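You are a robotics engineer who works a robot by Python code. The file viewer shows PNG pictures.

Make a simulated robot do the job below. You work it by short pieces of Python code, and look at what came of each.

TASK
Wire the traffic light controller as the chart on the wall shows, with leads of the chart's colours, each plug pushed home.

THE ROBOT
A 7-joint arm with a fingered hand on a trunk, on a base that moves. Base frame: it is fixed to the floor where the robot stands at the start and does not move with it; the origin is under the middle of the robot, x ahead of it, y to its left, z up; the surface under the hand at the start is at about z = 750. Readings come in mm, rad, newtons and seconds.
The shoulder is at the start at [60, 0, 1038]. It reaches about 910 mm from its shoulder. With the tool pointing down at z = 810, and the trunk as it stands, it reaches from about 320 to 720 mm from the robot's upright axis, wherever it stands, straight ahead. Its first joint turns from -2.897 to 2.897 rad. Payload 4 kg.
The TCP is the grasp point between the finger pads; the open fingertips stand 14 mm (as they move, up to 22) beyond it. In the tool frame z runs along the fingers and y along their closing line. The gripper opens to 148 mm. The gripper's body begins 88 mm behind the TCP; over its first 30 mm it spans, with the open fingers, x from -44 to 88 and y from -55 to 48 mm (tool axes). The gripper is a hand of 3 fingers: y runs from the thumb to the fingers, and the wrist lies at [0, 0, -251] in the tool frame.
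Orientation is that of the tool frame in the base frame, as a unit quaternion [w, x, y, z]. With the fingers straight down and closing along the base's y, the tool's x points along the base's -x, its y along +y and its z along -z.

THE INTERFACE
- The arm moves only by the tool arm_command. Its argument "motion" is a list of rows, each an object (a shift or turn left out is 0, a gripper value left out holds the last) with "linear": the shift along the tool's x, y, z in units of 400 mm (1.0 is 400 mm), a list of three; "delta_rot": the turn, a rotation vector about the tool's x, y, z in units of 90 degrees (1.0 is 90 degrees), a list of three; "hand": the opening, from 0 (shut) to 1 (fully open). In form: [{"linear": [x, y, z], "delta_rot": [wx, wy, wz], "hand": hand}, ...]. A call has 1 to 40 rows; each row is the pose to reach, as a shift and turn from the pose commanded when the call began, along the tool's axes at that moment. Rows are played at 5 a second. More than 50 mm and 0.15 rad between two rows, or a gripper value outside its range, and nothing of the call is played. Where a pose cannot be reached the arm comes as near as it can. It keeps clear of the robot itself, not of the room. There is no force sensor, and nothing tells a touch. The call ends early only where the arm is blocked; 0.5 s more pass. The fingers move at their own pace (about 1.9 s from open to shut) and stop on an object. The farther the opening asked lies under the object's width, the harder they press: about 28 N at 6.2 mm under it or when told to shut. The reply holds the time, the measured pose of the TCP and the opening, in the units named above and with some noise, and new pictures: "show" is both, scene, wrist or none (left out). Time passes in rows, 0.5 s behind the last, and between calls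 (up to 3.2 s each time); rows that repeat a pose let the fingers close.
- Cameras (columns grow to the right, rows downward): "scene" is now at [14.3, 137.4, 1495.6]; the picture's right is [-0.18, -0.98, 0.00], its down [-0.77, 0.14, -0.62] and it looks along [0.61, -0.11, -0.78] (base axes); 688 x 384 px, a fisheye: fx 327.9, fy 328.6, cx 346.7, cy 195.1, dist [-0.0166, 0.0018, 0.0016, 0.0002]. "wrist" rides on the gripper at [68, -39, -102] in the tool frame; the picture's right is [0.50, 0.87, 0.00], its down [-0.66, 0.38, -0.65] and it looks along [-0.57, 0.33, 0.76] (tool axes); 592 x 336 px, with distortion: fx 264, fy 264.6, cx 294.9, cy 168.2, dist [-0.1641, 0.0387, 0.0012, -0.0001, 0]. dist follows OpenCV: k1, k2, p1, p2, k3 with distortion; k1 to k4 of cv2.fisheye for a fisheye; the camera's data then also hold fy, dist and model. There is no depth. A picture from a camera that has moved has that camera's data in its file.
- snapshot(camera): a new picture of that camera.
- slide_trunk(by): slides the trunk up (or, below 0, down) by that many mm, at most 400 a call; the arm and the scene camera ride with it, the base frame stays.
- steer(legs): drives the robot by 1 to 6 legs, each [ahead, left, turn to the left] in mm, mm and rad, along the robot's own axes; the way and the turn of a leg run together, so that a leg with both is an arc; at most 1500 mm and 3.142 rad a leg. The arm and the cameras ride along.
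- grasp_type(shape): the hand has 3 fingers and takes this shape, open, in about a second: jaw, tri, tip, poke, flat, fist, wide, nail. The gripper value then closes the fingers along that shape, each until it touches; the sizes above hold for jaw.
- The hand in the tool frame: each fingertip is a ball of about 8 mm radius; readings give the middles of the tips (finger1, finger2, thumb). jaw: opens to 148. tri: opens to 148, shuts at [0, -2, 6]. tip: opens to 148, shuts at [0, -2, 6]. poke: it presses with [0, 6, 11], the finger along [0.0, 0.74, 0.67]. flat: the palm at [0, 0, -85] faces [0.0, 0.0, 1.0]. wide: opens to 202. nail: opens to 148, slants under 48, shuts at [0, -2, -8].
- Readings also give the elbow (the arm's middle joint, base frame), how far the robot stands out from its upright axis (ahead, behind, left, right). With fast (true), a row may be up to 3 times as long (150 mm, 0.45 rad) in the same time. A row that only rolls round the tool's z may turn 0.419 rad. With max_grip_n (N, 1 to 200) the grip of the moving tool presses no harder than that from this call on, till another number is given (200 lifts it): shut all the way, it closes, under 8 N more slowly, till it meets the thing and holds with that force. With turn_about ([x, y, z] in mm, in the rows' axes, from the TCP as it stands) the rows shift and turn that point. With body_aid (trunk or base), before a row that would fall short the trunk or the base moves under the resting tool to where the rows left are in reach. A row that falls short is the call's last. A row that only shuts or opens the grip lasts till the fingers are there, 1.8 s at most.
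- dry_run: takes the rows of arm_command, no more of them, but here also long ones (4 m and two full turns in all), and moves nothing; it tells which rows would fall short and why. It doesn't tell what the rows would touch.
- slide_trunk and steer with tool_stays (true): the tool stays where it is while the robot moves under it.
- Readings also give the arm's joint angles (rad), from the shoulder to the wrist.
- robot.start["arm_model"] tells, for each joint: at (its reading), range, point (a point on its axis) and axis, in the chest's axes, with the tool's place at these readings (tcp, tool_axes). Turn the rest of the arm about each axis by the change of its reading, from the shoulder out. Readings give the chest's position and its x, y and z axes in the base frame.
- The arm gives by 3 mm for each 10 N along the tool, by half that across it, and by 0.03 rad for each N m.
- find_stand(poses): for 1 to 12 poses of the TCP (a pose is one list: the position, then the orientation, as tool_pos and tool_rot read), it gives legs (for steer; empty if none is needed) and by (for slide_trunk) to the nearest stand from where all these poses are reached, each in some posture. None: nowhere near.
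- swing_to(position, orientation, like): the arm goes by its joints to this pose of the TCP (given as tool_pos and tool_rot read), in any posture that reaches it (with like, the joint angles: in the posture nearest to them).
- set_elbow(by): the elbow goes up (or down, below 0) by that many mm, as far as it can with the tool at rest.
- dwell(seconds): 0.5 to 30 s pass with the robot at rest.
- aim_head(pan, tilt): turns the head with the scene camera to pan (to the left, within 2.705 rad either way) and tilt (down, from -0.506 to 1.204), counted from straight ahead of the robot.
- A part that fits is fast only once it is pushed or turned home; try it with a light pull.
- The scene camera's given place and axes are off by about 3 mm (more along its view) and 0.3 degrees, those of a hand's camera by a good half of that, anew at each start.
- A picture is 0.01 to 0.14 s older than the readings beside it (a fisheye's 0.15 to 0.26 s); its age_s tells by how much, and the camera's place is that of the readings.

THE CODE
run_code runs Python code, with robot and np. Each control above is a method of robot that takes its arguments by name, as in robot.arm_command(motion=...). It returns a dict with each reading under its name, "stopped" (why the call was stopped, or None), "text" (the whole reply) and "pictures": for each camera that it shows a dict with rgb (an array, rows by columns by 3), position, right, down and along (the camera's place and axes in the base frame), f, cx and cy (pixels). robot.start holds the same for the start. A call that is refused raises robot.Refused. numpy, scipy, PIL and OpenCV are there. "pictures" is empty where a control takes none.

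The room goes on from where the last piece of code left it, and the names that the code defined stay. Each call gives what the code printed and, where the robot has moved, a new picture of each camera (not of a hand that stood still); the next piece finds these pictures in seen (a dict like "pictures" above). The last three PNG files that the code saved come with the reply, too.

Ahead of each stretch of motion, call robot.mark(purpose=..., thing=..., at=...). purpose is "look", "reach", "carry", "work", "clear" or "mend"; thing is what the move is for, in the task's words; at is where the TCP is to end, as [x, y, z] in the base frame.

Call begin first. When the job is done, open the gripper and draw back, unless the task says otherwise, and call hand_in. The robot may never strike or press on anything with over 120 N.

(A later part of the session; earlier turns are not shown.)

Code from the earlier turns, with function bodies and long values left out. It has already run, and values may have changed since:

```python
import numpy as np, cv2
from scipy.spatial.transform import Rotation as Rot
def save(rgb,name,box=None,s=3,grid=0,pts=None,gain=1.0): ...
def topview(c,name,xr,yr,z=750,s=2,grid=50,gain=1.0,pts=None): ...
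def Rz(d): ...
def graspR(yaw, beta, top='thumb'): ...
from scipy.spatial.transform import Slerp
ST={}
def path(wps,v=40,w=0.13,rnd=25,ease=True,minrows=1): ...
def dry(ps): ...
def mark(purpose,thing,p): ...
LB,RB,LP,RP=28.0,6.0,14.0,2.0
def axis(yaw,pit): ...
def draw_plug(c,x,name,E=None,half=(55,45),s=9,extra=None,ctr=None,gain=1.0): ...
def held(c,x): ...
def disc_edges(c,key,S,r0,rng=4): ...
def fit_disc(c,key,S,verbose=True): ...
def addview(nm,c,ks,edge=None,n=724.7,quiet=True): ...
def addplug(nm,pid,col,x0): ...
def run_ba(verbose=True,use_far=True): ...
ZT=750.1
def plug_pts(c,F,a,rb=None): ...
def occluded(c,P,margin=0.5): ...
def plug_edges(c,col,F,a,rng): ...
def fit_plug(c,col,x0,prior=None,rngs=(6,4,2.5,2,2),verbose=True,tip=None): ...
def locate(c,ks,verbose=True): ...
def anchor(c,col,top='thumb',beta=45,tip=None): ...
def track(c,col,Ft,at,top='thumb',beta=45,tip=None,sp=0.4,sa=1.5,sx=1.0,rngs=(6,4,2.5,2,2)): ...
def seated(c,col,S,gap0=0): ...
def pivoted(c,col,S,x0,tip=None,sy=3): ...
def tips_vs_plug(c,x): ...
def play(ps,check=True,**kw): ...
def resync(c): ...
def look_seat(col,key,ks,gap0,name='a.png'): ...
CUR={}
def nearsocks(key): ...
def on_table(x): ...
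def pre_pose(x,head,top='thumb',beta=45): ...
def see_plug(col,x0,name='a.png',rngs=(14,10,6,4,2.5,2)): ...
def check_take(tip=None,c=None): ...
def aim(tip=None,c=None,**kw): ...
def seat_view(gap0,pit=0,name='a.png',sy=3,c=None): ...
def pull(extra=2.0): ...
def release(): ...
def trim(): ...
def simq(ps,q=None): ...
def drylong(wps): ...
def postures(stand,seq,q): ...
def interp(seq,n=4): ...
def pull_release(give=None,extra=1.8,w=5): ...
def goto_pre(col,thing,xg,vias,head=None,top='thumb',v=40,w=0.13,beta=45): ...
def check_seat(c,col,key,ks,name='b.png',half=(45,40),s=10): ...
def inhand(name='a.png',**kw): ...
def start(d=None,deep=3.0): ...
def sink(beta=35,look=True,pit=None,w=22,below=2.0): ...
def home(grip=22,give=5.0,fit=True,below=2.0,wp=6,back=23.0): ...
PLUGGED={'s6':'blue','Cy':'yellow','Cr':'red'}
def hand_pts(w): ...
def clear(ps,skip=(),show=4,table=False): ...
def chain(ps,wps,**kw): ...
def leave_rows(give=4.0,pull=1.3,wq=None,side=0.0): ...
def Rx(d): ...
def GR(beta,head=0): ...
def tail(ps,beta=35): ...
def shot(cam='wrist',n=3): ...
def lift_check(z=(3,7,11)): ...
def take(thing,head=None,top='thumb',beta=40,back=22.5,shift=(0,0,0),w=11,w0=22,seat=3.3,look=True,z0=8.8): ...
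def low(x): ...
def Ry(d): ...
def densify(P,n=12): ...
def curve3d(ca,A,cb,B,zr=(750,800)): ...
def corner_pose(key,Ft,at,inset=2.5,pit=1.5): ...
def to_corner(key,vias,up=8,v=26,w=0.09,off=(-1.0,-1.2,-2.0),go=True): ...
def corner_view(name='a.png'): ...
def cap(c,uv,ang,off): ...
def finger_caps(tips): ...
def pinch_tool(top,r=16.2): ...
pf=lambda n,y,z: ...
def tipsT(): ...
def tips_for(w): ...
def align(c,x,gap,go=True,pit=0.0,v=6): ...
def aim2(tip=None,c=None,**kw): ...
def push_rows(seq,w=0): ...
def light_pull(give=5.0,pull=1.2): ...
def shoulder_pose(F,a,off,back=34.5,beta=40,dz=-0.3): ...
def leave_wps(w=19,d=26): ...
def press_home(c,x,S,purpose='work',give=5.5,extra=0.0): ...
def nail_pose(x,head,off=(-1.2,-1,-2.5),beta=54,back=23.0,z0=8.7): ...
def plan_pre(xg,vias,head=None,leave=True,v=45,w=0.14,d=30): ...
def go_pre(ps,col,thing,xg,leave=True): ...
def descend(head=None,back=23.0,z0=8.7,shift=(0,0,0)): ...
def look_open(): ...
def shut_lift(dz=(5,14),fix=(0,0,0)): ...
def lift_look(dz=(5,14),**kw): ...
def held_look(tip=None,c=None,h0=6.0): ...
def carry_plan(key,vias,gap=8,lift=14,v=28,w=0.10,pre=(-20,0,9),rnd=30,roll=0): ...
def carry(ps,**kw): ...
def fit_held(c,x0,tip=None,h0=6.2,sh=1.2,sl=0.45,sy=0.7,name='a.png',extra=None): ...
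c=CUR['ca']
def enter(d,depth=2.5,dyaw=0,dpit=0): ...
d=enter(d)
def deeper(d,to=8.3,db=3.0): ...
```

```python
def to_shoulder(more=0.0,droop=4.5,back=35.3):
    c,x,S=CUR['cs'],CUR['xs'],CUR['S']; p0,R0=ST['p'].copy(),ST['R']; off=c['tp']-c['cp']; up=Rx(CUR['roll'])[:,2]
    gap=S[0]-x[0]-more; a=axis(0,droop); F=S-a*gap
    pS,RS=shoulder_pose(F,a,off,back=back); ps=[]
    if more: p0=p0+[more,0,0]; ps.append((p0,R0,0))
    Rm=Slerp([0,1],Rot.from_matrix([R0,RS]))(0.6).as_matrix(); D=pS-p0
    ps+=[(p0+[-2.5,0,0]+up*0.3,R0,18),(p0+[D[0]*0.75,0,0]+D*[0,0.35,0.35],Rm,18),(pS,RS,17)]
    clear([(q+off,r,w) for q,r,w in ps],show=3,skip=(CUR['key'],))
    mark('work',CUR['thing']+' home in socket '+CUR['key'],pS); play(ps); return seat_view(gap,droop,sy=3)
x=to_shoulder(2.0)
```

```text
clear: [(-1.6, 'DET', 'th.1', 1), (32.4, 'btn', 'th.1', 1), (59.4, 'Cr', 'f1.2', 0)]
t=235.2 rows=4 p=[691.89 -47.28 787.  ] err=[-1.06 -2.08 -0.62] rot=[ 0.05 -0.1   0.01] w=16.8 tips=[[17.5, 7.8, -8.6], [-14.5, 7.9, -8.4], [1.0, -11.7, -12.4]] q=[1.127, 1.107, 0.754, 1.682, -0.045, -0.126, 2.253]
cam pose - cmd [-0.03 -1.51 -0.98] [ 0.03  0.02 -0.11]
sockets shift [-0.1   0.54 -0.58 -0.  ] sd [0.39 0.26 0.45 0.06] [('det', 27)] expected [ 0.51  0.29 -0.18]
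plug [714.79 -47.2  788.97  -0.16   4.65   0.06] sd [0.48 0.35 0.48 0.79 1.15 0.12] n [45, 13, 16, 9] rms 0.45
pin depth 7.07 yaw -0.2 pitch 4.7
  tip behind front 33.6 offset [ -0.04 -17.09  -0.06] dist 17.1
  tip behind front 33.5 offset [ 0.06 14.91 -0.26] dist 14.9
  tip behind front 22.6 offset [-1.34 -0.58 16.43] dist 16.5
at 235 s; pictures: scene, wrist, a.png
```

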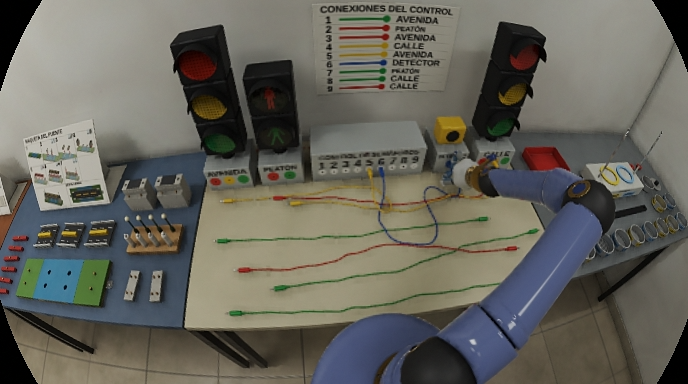

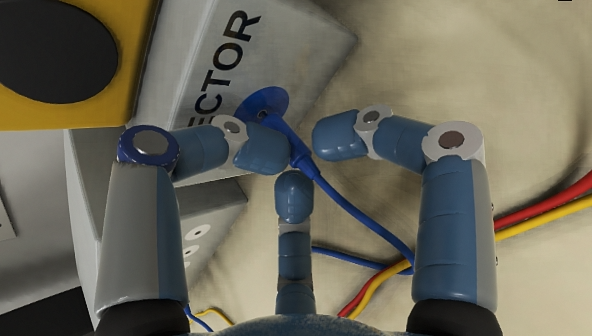

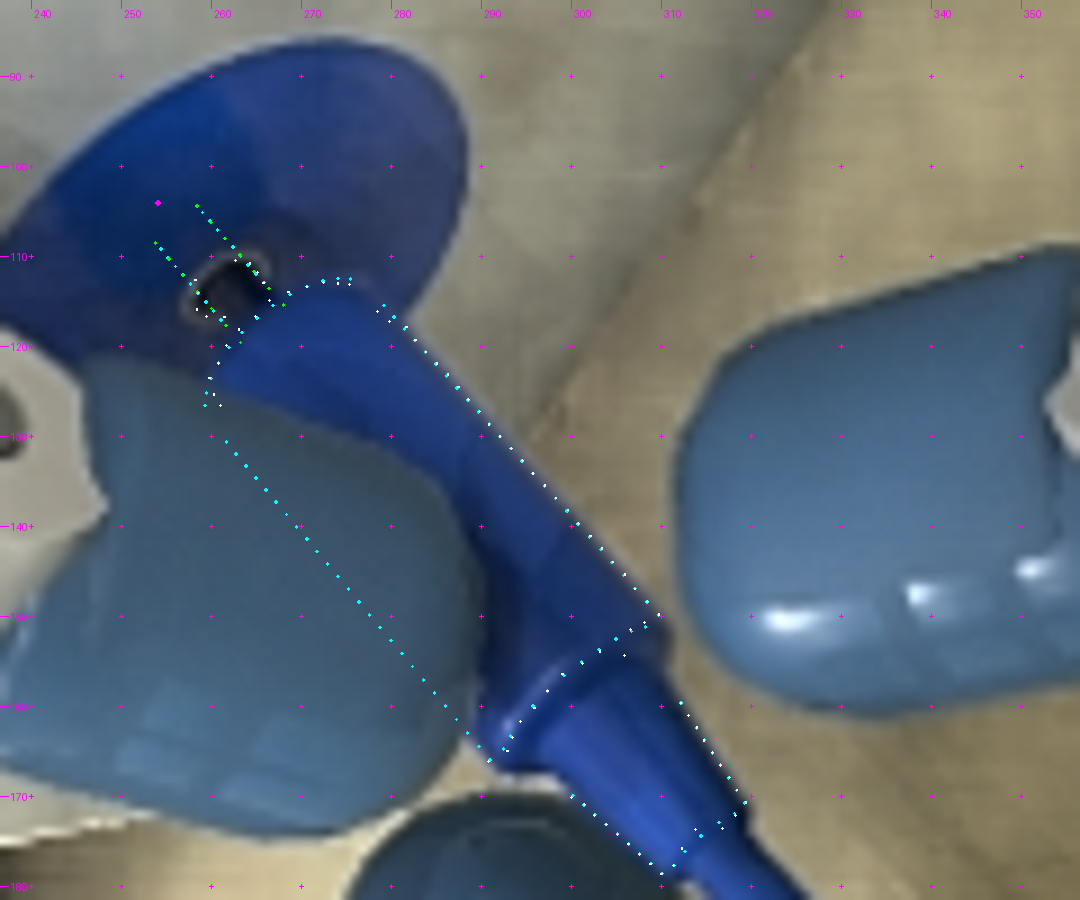

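```python
def press_home(purpose='work',give=5.5,extra=-0.8):
    c,x,S=CUR['cs'],CUR['xs'],CUR['S']
    a=axis(x[3],x[4]); M=c['tp']+c['tR']@np.array([0,8.2,-8.2]); s=(x[:3]-M)@a; d=M-(x[:3]-a*s)
    gap=S[0]-x[0]; R=ST['R']; p0=ST['p'].copy(); up=Rx(CUR['roll'])[:,2]
    p1=p0-d-up*0.5+[min(0,s-34.2),0,0]
    Mend=S-axis(0,1.5)*(34.5-2.0-give-extra)-up*(0.18*give+0.5)
    pE=p0+(Mend-M)
    print('back',round(s,1),'off',d,'gap',round(gap,1),'push',pE-p1)
    L=pE[0]-p1[0]; n=int(np.ceil(L/3.2))
    ps=[(p1,R,ST['w']),(p1,R,0)] if np.linalg.norm(p1-p0)>1.2 else [(p0,R,0)]
    lev=(pE-p1)*[0,1,1]+up*0.18*give
    for k in range(1,n+1):
        f=k/n; g=max(0,1-(1-f)*L/give)
        ps.append((p1+[L*f,0,0]+lev*min(1,2*f)-up*0.18*give*g,R,0))
    mark(purpose,CUR['thing']+' home in socket '+CUR['key'],pE); play(ps,max_grip_n=16)
    x=seat_view(0.2,1.5,sy=1.5); c=CUR['cs']; CUR['give']=(0.5*(c['tp']+c['rp'])-c['cp'])[0]; print('give',round(CUR['give'],1)); return x
x=press_home()
```

```text
back 33.6 off [ 0.05  0.41 -0.62] gap 6.9 push [13.2   0.07  1.55]
t=236.9 rows=6 p=[700.2  -47.01 789.5 ] err=[-5.28 -1.46  0.21] rot=[-0.14 -0.1  -0.18] w=12.3 tips=[[9.7, 8.6, -7.5], [-9.7, 5.8, -9.2], [0.1, -13.3, -10.0]] q=[1.103, 1.11, 0.744, 1.648, -0.031, -0.106, 2.255]
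cam pose - cmd [-4.37 -2.4  -1.39] [ 0.03  0.06 -0.04]
sockets shift [-0.27 -0.35 -1.07  0.  ] sd [0.38 0.28 0.51 0.06] [('det', 24)] expected [ 0.46 -0.47 -0.8 ]
plug [721.6  -47.89 789.16   0.31   1.62   0.13] sd [0.44 0.34 0.45 0.9  1.11 0.16] n [35, 5, 12, 0] rms 0.47
pin depth 14.08 yaw 0.3 pitch 1.6
  tip behind front 31.9 offset [ 0.11 -9.57 -2.12] dist 9.8
  tip behind front 31.2 offset [-0.09  9.83  1.11] dist 9.9
  tip behind front 19.1 offset [-0.45 -0.06 15.9 ] dist 15.9
give -4.8
at 237 s; pictures: scene, wrist, a.png
```

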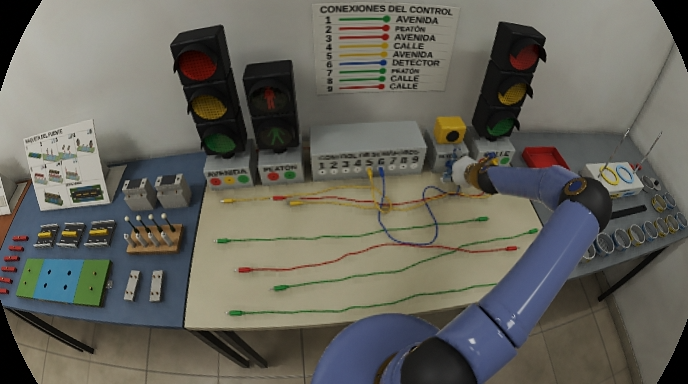

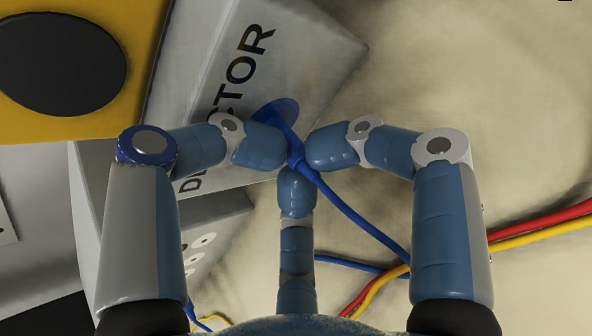

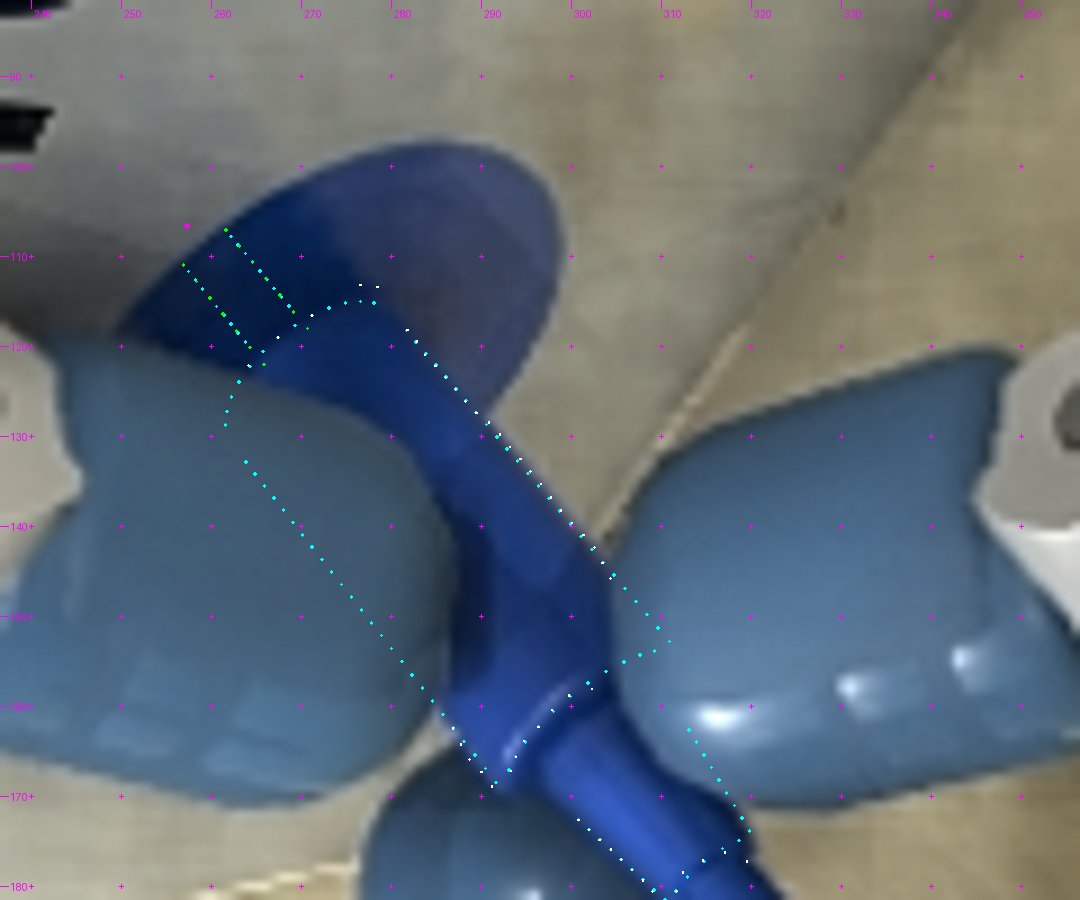

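```python
def light_pull(give=None,pull=1.2,more=0.0):
    give=(-CUR['give']-0.7) if give is None else give
    p0=ST['p'].copy(); R=ST['R']; up=Rx(CUR.get('roll',0))[:,2]; p1=p0+[-give-pull,0,0]+up*0.18*give
    ps=([(p0+[more,0,0]-up*0.18*more,R,0)]*2 if more else [])+[(0.5*(p0+p1),R,0),(p1,R,0)]
    mark('work','light pull on '+CUR['thing'],p1); play(ps); return seat_view(0.2,1,sy=1.5)
x=light_pull(more=1.5)
```

```text
t=238.1 rows=4 p=[698.1 -46.5 788.8] err=[-2.06 -0.95 -1.23] rot=[ 0.11 -0.02  0.04] w=11.2 tips=[[10.5, 6.8, -8.6], [-9.0, 5.3, -8.8], [0.5, -15.5, -9.1]] q=[1.112, 1.107, 0.749, 1.66, -0.031, -0.112, 2.25]
cam pose - cmd [-2.76 -1.88 -1.31] [0.04 0.04 0.01]
sockets shift [-1.65 -0.17 -0.89 -0.  ] sd [0.38 0.27 0.48 0.06] [('det', 25)] expected [-0.35 -0.46 -0.04]
plug [720.39 -47.67 789.44  -0.97   1.16   0.12] sd [0.48 0.34 0.46 0.96 1.19 0.16] n [36, 4, 11, 0] rms 0.5
pin depth 14.25 yaw -1.0 pitch 1.2
  tip behind front 33.8 offset [ -0.19 -10.83   0.29] dist 10.8
  tip behind front 33.3 offset [0.12 8.68 1.57] dist 8.8
  tip behind front 19.6 offset [-0.36 -0.6  17.4 ] dist 17.4
at 238 s; pictures: scene, wrist, a.png
```

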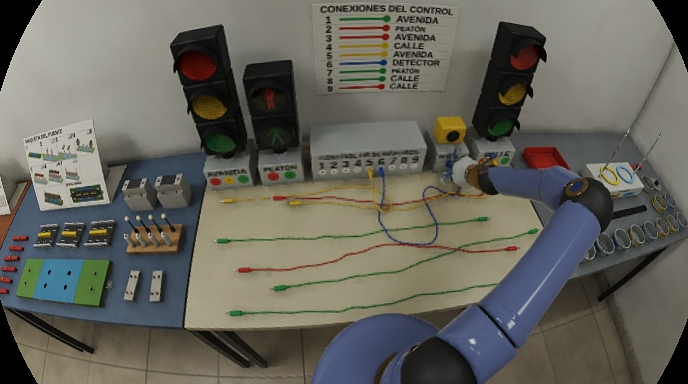

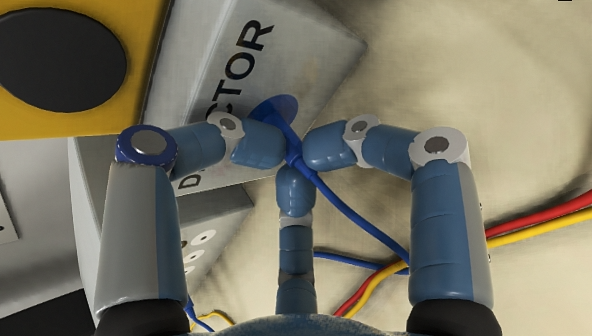

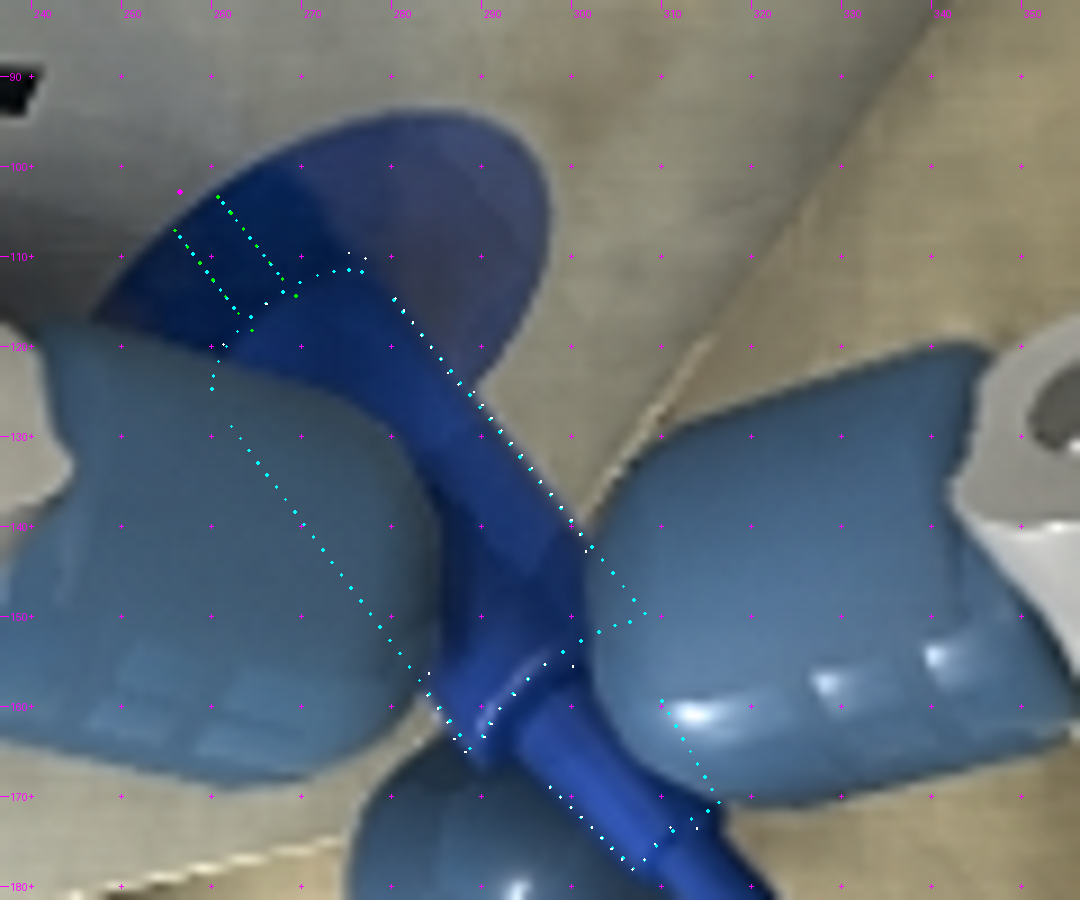

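```python
PLUGGED['det']='blue'
cs=shot('scene'); topview(cs,'t.png',(280,760),(-320,760),z=754,s=1.4); topview(cs,'t2.png',(400,730),(-300,260),z=754,s=2.5)
```

```text
at 238 s; pictures: t.png, t2.png
```

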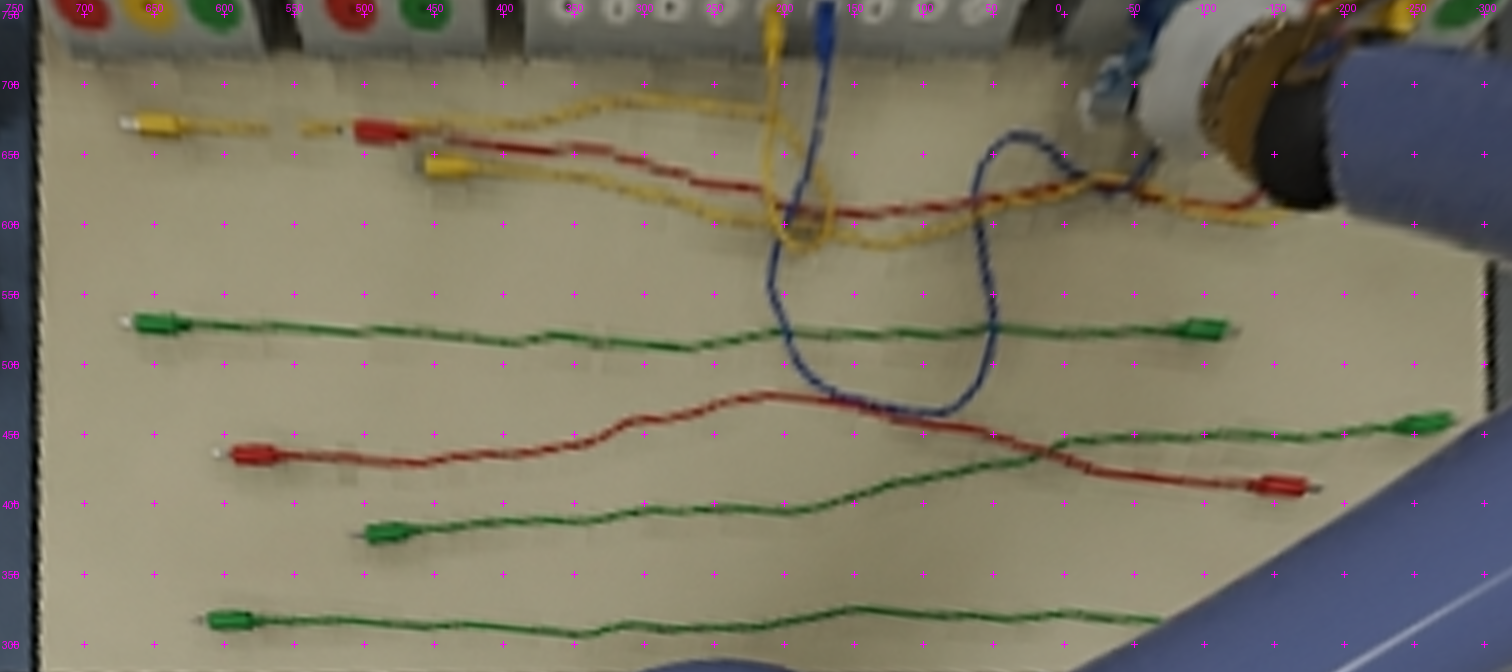

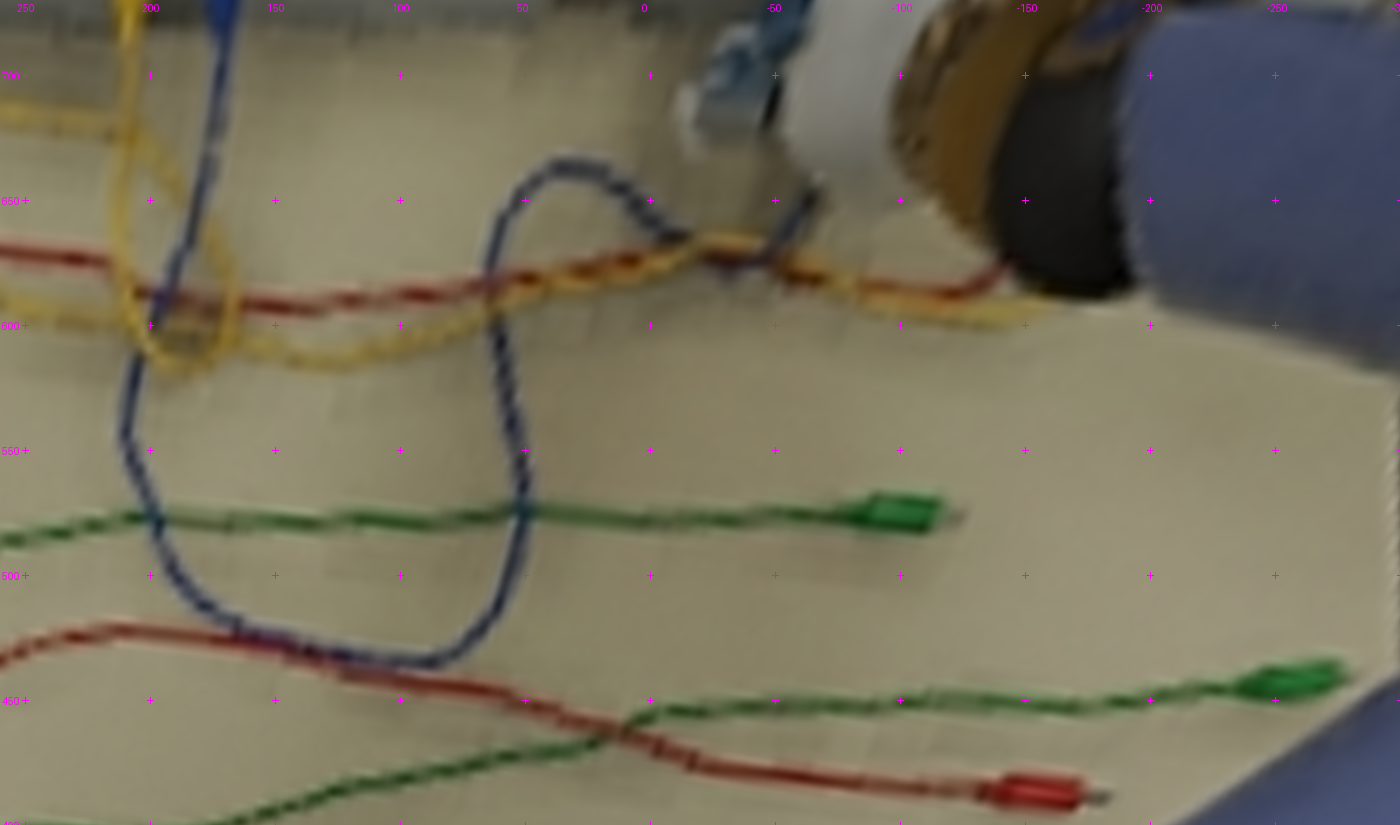

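```python
def leave_wps(w=19,d=26,pull=0.0):
    p0,R0=ST['p'].copy(),ST['R']; up=Rx(CUR.get('roll',0))[:,2]; p0=p0+[-pull,0,0]
    return ([(p0,R0,0)] if pull else [])+[(p0+[-1.5,0,0]+up*0.5,R0,w),(p0+[-5,0,0]+up*3,R0,w)],(p0+[-10,0,0]+up*d*0.8,R0,w)
def plan_pre(xg,vias,head=None,leave=True,v=45,w=0.14,d=30,pull=0.0,side=5):
    pg,Rg=nail_pose(xg,xg[3] if head is None else head); pB=pg-Rg[:,2]*d*0.75+[0,0,d*0.3]+Rg[:,0]*side
    if leave:
        r1,wp=leave_wps(pull=pull); r1=r1+[(0.5*(r1[-1][0]+wp[0]),wp[1],20)]; w0=[(wp[0],wp[1],22)]
    else: r1=[]; w0=[]
    wps=w0+[(np.array(p,float),graspR(h,b,'thumb') if np.ndim(h)==0 else h,22) for p,h,b in vias]+[(pB,Rg,22)]
    ps=r1+(chain(r1,wps,v=v,w=w,rnd=30) if r1 else path(wps,v=v,w=w,rnd=30)); CUR['nl']=len(r1)+1 if leave else 0
    clear(ps[CUR['nl']:],show=4,table=True); dry(ps); Q=simq(ps); print('q range',Q.min(0),Q.max(0))
    return ps
def go_pre(ps,col,thing,xg,check=True):
    k=CUR['nl']
    if k:
        mark('clear',CUR['thing'],ps[k-1][0]); play(ps[:k]); PLUGGED[CUR['key']]=CUR['col']
        if check:
            try: check_seat(shot(),CUR['col'],CUR['key'],CUR.get('ks') or nearsocks(CUR['key']))
            except Exception as e: print('check failed',e)
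    mark('reach',thing,ps[-1][0]); play(ps[k:]); CUR.update(ks=None,thing=thing,roll=0,top='thumb',beta=54)
    return see_plug(col,np.array(xg,float))
xg=np.array([524,-114,756.1,-91,0.])
ps=plan_pre(xg,[((610,-70,825),-45,50)],pull=2.2)
x=go_pre(ps,'green','first green lead, right plug',xg)
```

```text
clear: [(21.9, 'det', 'f2.0', 0), (25.5, 'DET', 'th.0', 0), (29.0, 'table', 'f1.1', 12), (53.5, 'btn', 'th.1', 0)]
18 rows; every row is in reach
fingertips at the last pose, as now bent (base frame): [[451.0, -251.0, 788.0], [469.0, -258.0, 789.0], [454.0, -270.0, 801.0]]
q range [ 0.84  0.8   0.61  1.66  0.04 -1.01  1.95  0.  ] [ 1.17  1.11  0.8   1.92  1.63 -0.11  2.33  0.  ]
t=239.6 rows=5 p=[686.61 -47.41 807.8 ] err=[-0.81 -1.5  -1.02] rot=[-0.1  -0.26 -0.1 ] w=21.3 tips=[[16.4, 9.5, -7.8], [-16.4, 10.5, -7.8], [-0.9, -19.9, -8.5]] q=[1.141, 1.045, 0.761, 1.719, -0.009, -0.115, 2.255]
cam pose - cmd [-0.26 -0.83 -1.26] [ 0.04 -0.16  0.06]
sockets shift [-0.39  1.45 -0.7  -0.01] sd [0.34 0.24 0.44 0.05] [('det', 33)] expected [ 0.28  0.33 -0.12]
plug [721.81 -45.89 789.6   -0.56   2.16   0.12] sd [0.34 0.19 0.3  0.59 0.86 0.08] n [61, 7, 11, 0] rms 0.45
det gap to the face -0.41
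t=242.5 rows=13 p=[518.94 -90.62 784.5 ] err=[-1.67 -0.95 -2.31] rot=[ 0.01 -0.2  -0.02] w=21.5 tips=[[16.4, 9.5, -7.8], [-16.4, 10.5, -7.8], [-0.9, -19.9, -8.5]] q=[0.269, 0.784, -0.145, 1.827, 2.091, -0.567, 2.155]
cam pose - cmd [-0.28 -1.48 -2.45] [ 0.12 -0.19  0.13]
plug [ 523.18 -111.61  756.05  -90.22   -0.02    0.1 ] sd [0.22 0.2  0.4  0.47 0.69 0.1 ] n [40, 13, 0, 18] rms 0.23
at 243 s; pictures: scene, wrist, b.png, a.png
```

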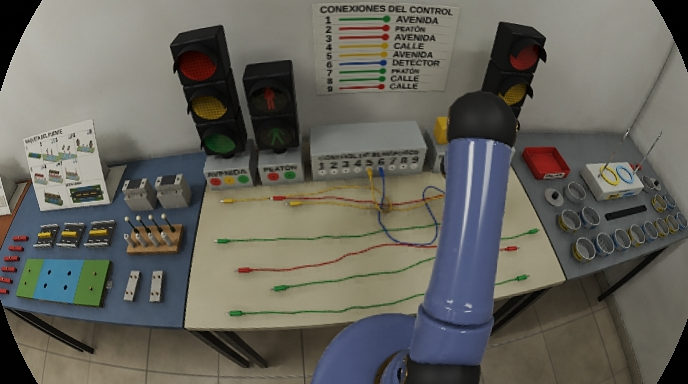

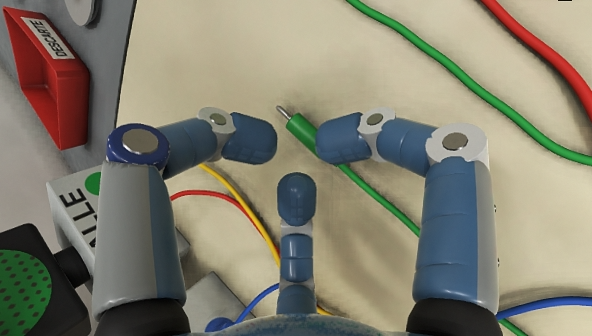

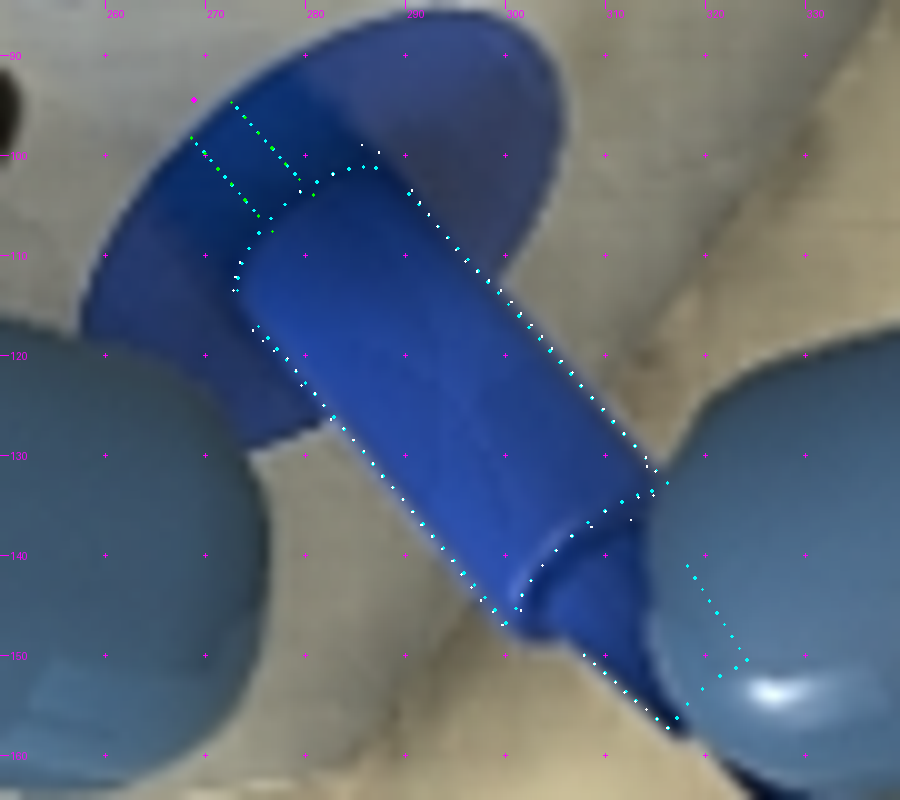

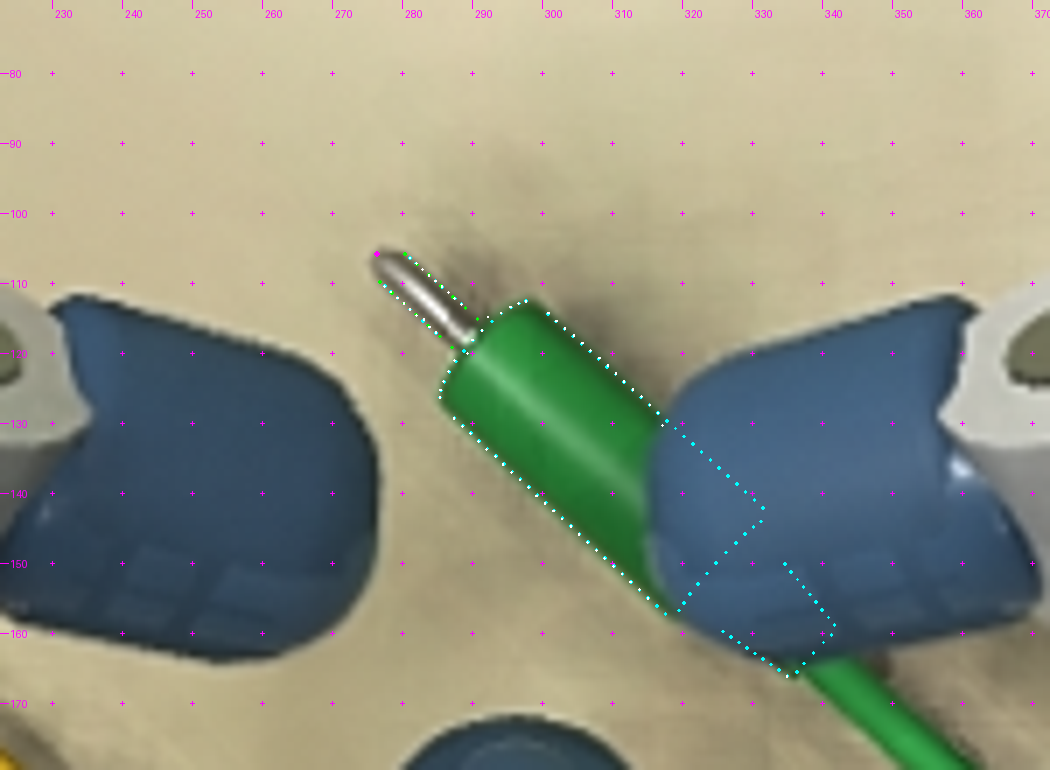

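```python
def pinch_state():
    c,x=CUR['c'],CUR['x']; a=axis(x[3],0); M=c['tp']+c['tR']@c['tips'][:2].mean(0); lf=np.array([-a[1],a[0],0])
    return (x[:3]-M)@a,(M-x[:3])@lf,M[2]-ZT
def pick(**kw):
    descend(**kw); b,l,h=pinch_state()
    if not(20.5<b<25 and abs(l)<1.3 and h<11.3): print('NOT CENTRED'); return
    shut_lift()
    if not 7<ST['rd']['grip_width']<14: print('ODD WIDTH'); return
    return lift_look()
x=pick(back=23.3)
```

```text
clear: [(95.1, 'det', 'f2.2', 0), (134.6, 'DET', 'f2.2', 0)]
t=243.7 rows=5 p=[ 523.59 -101.27  758.6 ] err=[-0.26 -1.34 -0.88] rot=[ 0.06 -0.24 -0.17] w=21.5 tips=[[16.4, 9.5, -7.8], [-15.6, 8.6, -7.9], [-0.9, -19.9, -8.5]] q=[0.272, 0.859, -0.166, 1.789, 2.058, -0.524, 2.189]
cam pose - cmd [ 0.38 -2.6  -1.11] [ 0.19 -0.23 -0.15]
plug [ 523.35 -112.74  756.    -90.76    0.07   -0.14] sd [0.31 0.18 0.5  0.44 0.66 0.1 ] n [58, 13, 14, 18] rms 0.5
  tip behind front 22.4 offset [-15.75   0.21   3.1 ] dist 16.1
  tip behind front 21.9 offset [16.25 -0.21  3.84] dist 16.7
  tip behind front -1.0 offset [ 1.64  0.   20.91] dist 21.0
pinch: back 22.1 left 0.3 height 9.3
t=244.4 rows=1 p=[ 522.43 -101.59  758.  ] err=[-1.42 -1.66 -0.28] rot=[ 0.14 -0.11 -0.21] w=10.1 tips=[[12.0, 5.9, -8.4], [-11.9, 6.3, -6.8], [-0.3, -13.3, -8.1]] q=[0.274, 0.862, -0.164, 1.787, 2.058, -0.522, 2.187]
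cam pose - cmd [ 0.75 -2.13 -0.6 ] [ 0.17 -0.22  0.  ]
plug [ 523.68 -112.45  756.16  -91.45    1.64   -0.03] sd [0.41 0.24 0.66 1.09 1.74 0.13] n [44, 5, 12, 11] rms 0.4
  tip behind front 19.7 offset [-11.55   0.45   5.39] dist 12.8
  tip behind front 19.6 offset [12.36 -0.2   3.95] dist 13.0
  tip behind front 3.9 offset [ 1.05  0.43 15.98] dist 16.0
t=245.3 rows=2 p=[ 521.98 -101.54  771.6 ] err=[-1.87 -1.61 -1.88] rot=[ 0.14 -0.08 -0.1 ] w=10.8 tips=[[12.0, 5.9, -8.4], [-11.0, 5.9, -7.5], [0.1, -11.5, -10.3]] q=[0.283, 0.826, -0.152, 1.798, 2.073, -0.543, 2.157]
cam pose - cmd [ 0.6  -1.44 -3.01] [ 0.14 -0.29 -0.11]
plug [ 523.64 -112.25  766.93  -91.24   -6.64    0.07] sd [0.38 0.21 0.61 0.64 1.01 0.11] n [40, 6, 9, 16] rms 0.53
held: back 20.9 lat -0.1 up -4.1 yaw -0.9 pitch -6.5 tip in tool [  1.   -17.08  18.7 ]
at 245 s; pictures: scene, wrist, b.png, a.png
```

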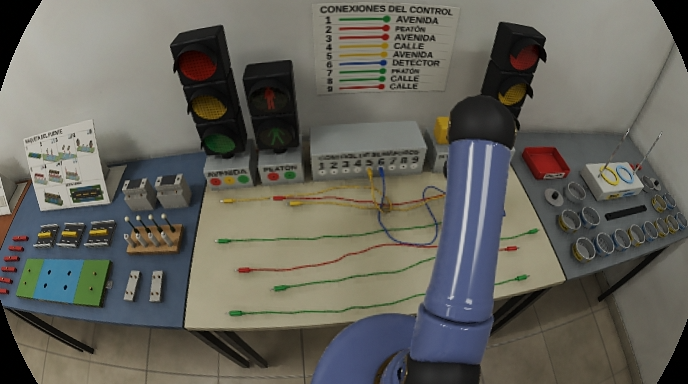

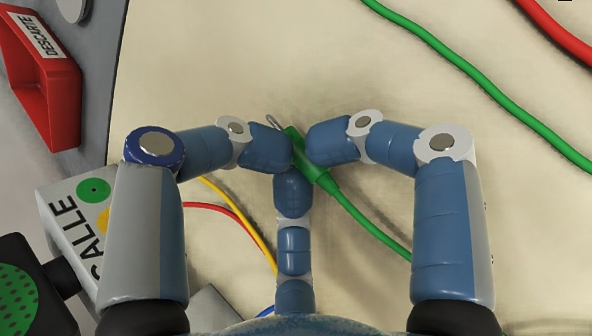

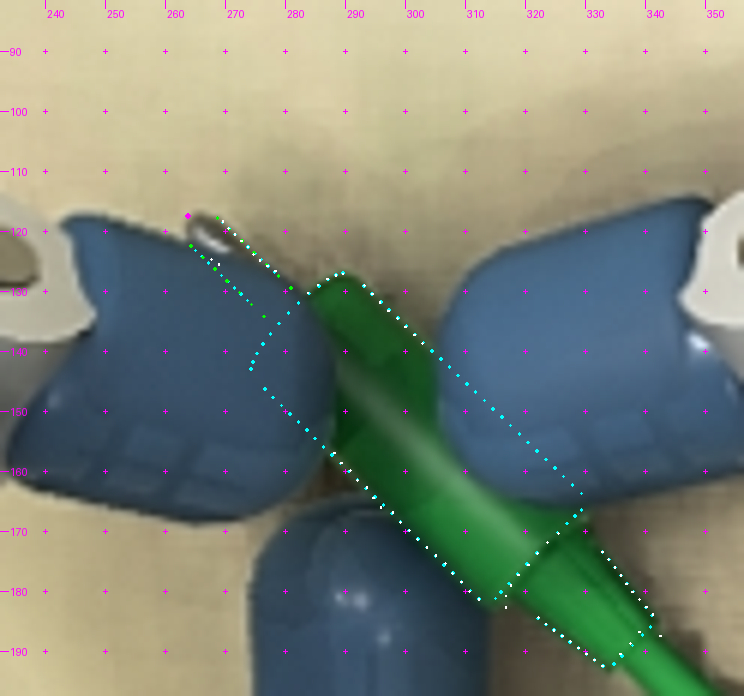

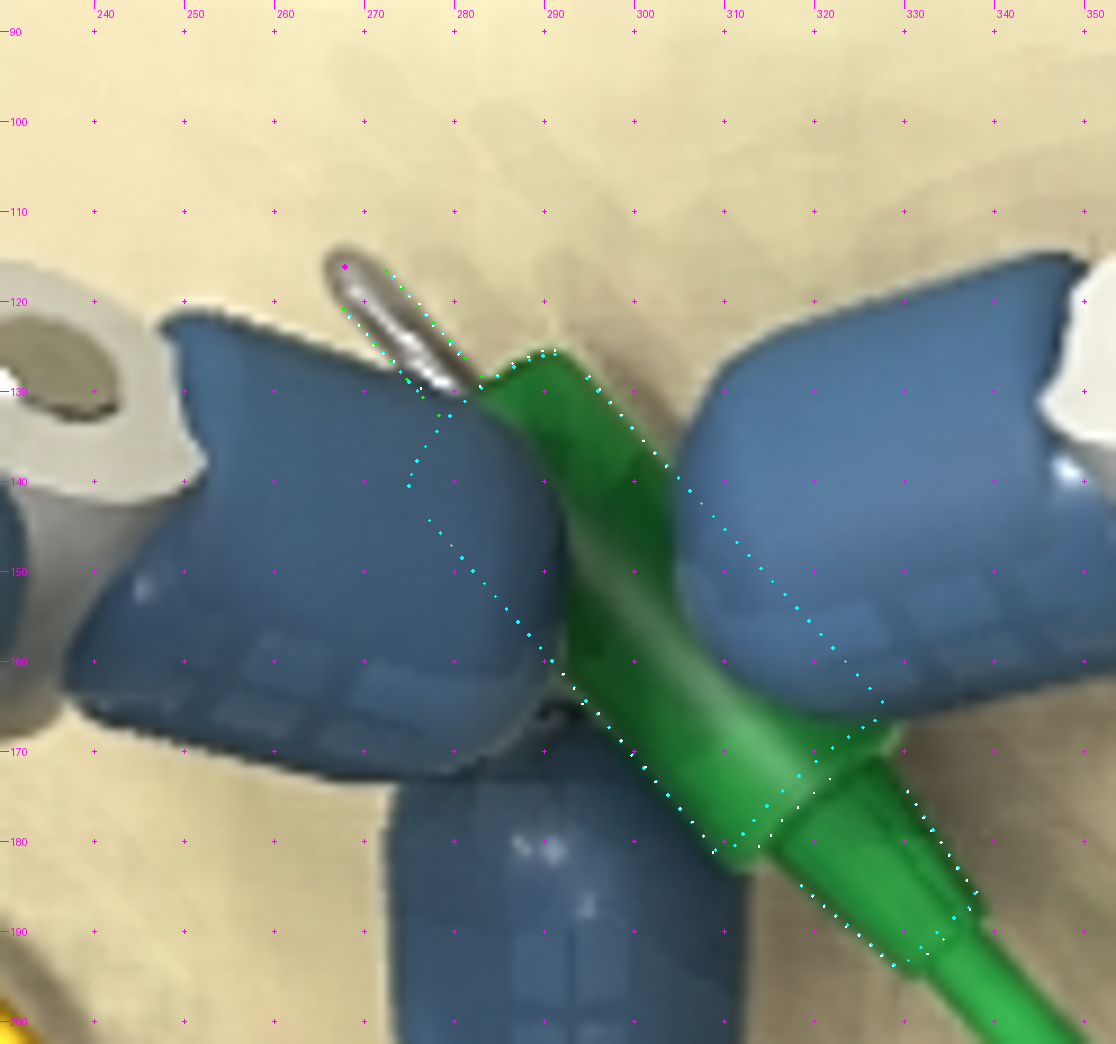

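```python
CUR['ks']=['s7','s8','s9']
ps=carry_plan('s7',[((555,-20,808),-62,52),((620,95,812),Rx(18)@graspR(-18,46,'thumb'),0)],roll=27,gap=7.5)
```

```text
Ft [ 0.46 -5.96 10.51] at [ 0.01 -0.69  0.72] pI [688.68 144.76 794.77]
clear: [(13.3, 's6', 'f2.0', 19), (14.9, 'CTL', 'th.1', 19), (24.2, 'table', 'f1.1', 19), (37.2, 's5', 'f2.1', 19)]
20 rows; every row is in reach
fingertips at the last pose, as now bent (base frame): [[682.0, -110.0, 788.0], [690.0, -90.0, 800.0], [693.0, -108.0, 806.0]]
q range [ 0.13  0.6  -0.19  1.81  0.49 -0.57  1.94  0.  ] [ 1.17  1.23  1.01  2.16  2.07 -0.15  2.68  0.  ] end [ 1.13  1.23  1.01  1.88  0.56 -0.15  1.94  0.  ]
at 245 s; pictures: scene, wrist
```

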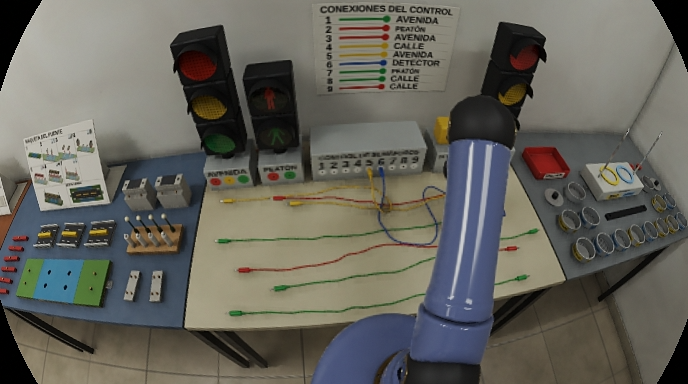

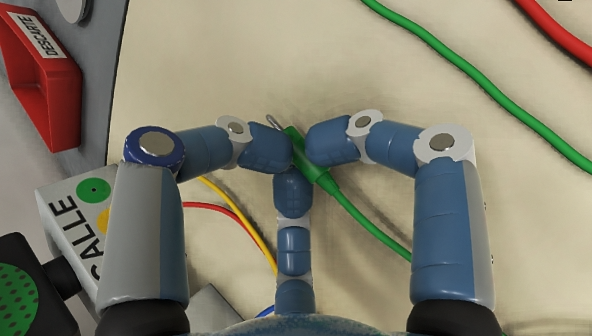

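```python
d=carry(ps,sy=0.4)
```

```text
t=249.8 rows=20 p=[686.1  142.93 794.6 ] err=[-2.57 -1.82 -0.17] rot=[0.09 0.19 0.06] w=9.0 tips=[[14.0, 5.3, -8.4], [-10.6, 5.6, -7.5], [0.2, -9.8, -8.7]] q=[1.087, 1.169, 0.939, 1.873, 0.073, -0.113, 2.478]
cam pose - cmd [-2.33 -1.22 -1.48] [0.14 0.17 0.19]
sockets shift [-1.02  0.31 -0.69  0.04] sd [0.17 0.19 0.14 0.03] [('s7', 48), ('s8', 48)] expected [ 0.12  0.3  -0.65]
plug [696.82 143.01 793.81  -3.29   8.32   0.06] sd [0.24 0.56 0.34 0.64 0.47 0.11] n [39, 4, 13, 10] rms 0.64
held: back 19.6 lat 0.8 up -4.0 yaw 0.2 pitch -1.2 tip in tool [  0.29 -18.91  15.54]
hole - pin tip [ 9.93  2.57 -6.42] plug yaw,pitch [-3.29  8.32]
at 250 s; pictures: scene, wrist, a.png
```

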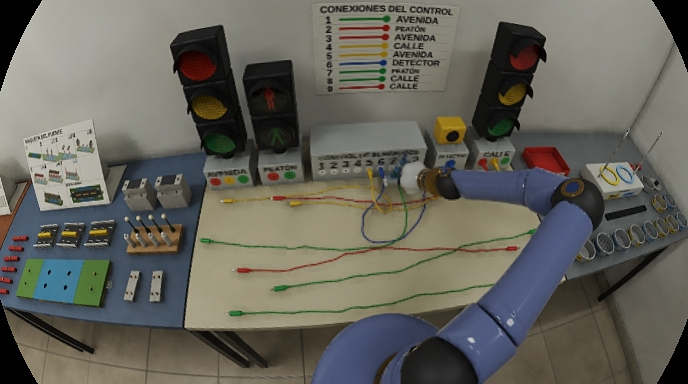

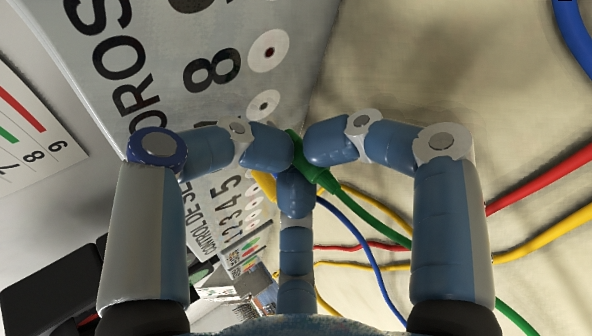

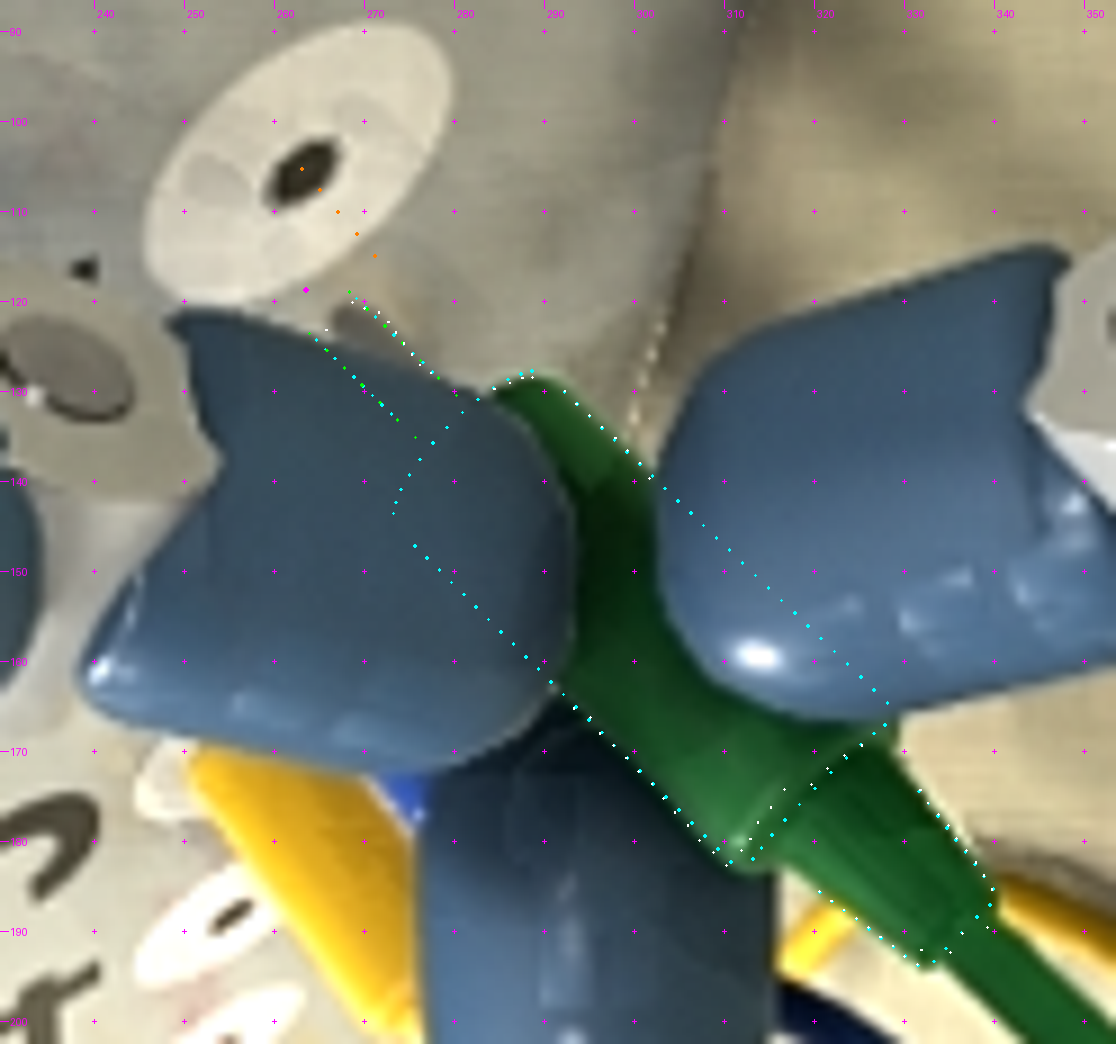

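```python
c=CUR['ca']
save(c['rgb'],'z.png',box=(245,95,345,200),s=10,grid=10,gain=1.5)
for sy in (5,1.5,0.5): d=aim2(c=c,sy=sy,tip=(266.3,120.8))
d=aim2(c=c,sy=1.5,tip=(266.3,120.8))
```

```text
sockets shift [-1.02  0.31 -0.69  0.04] sd [0.17 0.19 0.14 0.03] [('s7', 48), ('s8', 48)] expected [ 0.12  0.3  -0.65]
plug [697.03 145.07 792.48   3.51   4.13   0.13] sd [0.27 0.5  0.28 0.71 0.44 0.11] n [38, 4, 11, 9] rms 0.53
held: back 20.2 lat 0.5 up -3.7 yaw 4.3 pitch -8.0 tip in tool [ -1.93 -16.41  18.4 ]
hole - pin tip [ 9.63 -1.13 -4.08] plug yaw,pitch [3.51 4.13]
sockets shift [-1.02  0.31 -0.69  0.04] sd [0.17 0.19 0.14 0.03] [('s7', 48), ('s8', 48)] expected [ 0.12  0.3  -0.65]
plug [697.02 145.03 792.48   2.76   4.51   0.14] sd [0.27 0.5  0.28 0.69 0.44 0.11] n [38, 4, 11, 9] rms 0.61
held: back 20.1 lat 0.7 up -3.9 yaw 3.9 pitch -7.3 tip in tool [ -1.77 -16.53  18.27]
hole - pin tip [ 9.63 -0.92 -4.16] plug yaw,pitch [2.76 4.51]
sockets shift [-1.02  0.31 -0.69  0.04] sd [0.17 0.19 0.14 0.03] [('s7', 48), ('s8', 48)] expected [ 0.12  0.3  -0.65]
plug [696.56 144.59 792.67  -0.82   6.46   0.1 ] sd [0.25 0.46 0.27 0.61 0.42 0.11] n [39, 4, 14, 9] rms 0.85
held: back 19.4 lat 1.2 up -4.7 yaw 1.6 pitch -4.0 tip in tool [ -0.92 -17.05  17.08]
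hole - pin tip [10.12  0.4  -4.83] plug yaw,pitch [-0.82  6.46]
sockets shift [-1.02  0.31 -0.69  0.04] sd [0.17 0.19 0.14 0.03] [('s7', 48), ('s8', 48)] expected [ 0.12  0.3  -0.65]
plug [697.02 145.03 792.48   2.76   4.51   0.14] sd [0.27 0.5  0.28 0.69 0.44 0.11] n [38, 4, 11, 9] rms 0.61
held: back 20.1 lat 0.7 up -3.9 yaw 3.9 pitch -7.3 tip in tool [ -1.77 -16.53  18.27]
hole - pin tip [ 9.63 -0.92 -4.16] plug yaw,pitch [2.76 4.51]
at 250 s; pictures: z.png, a.png
```

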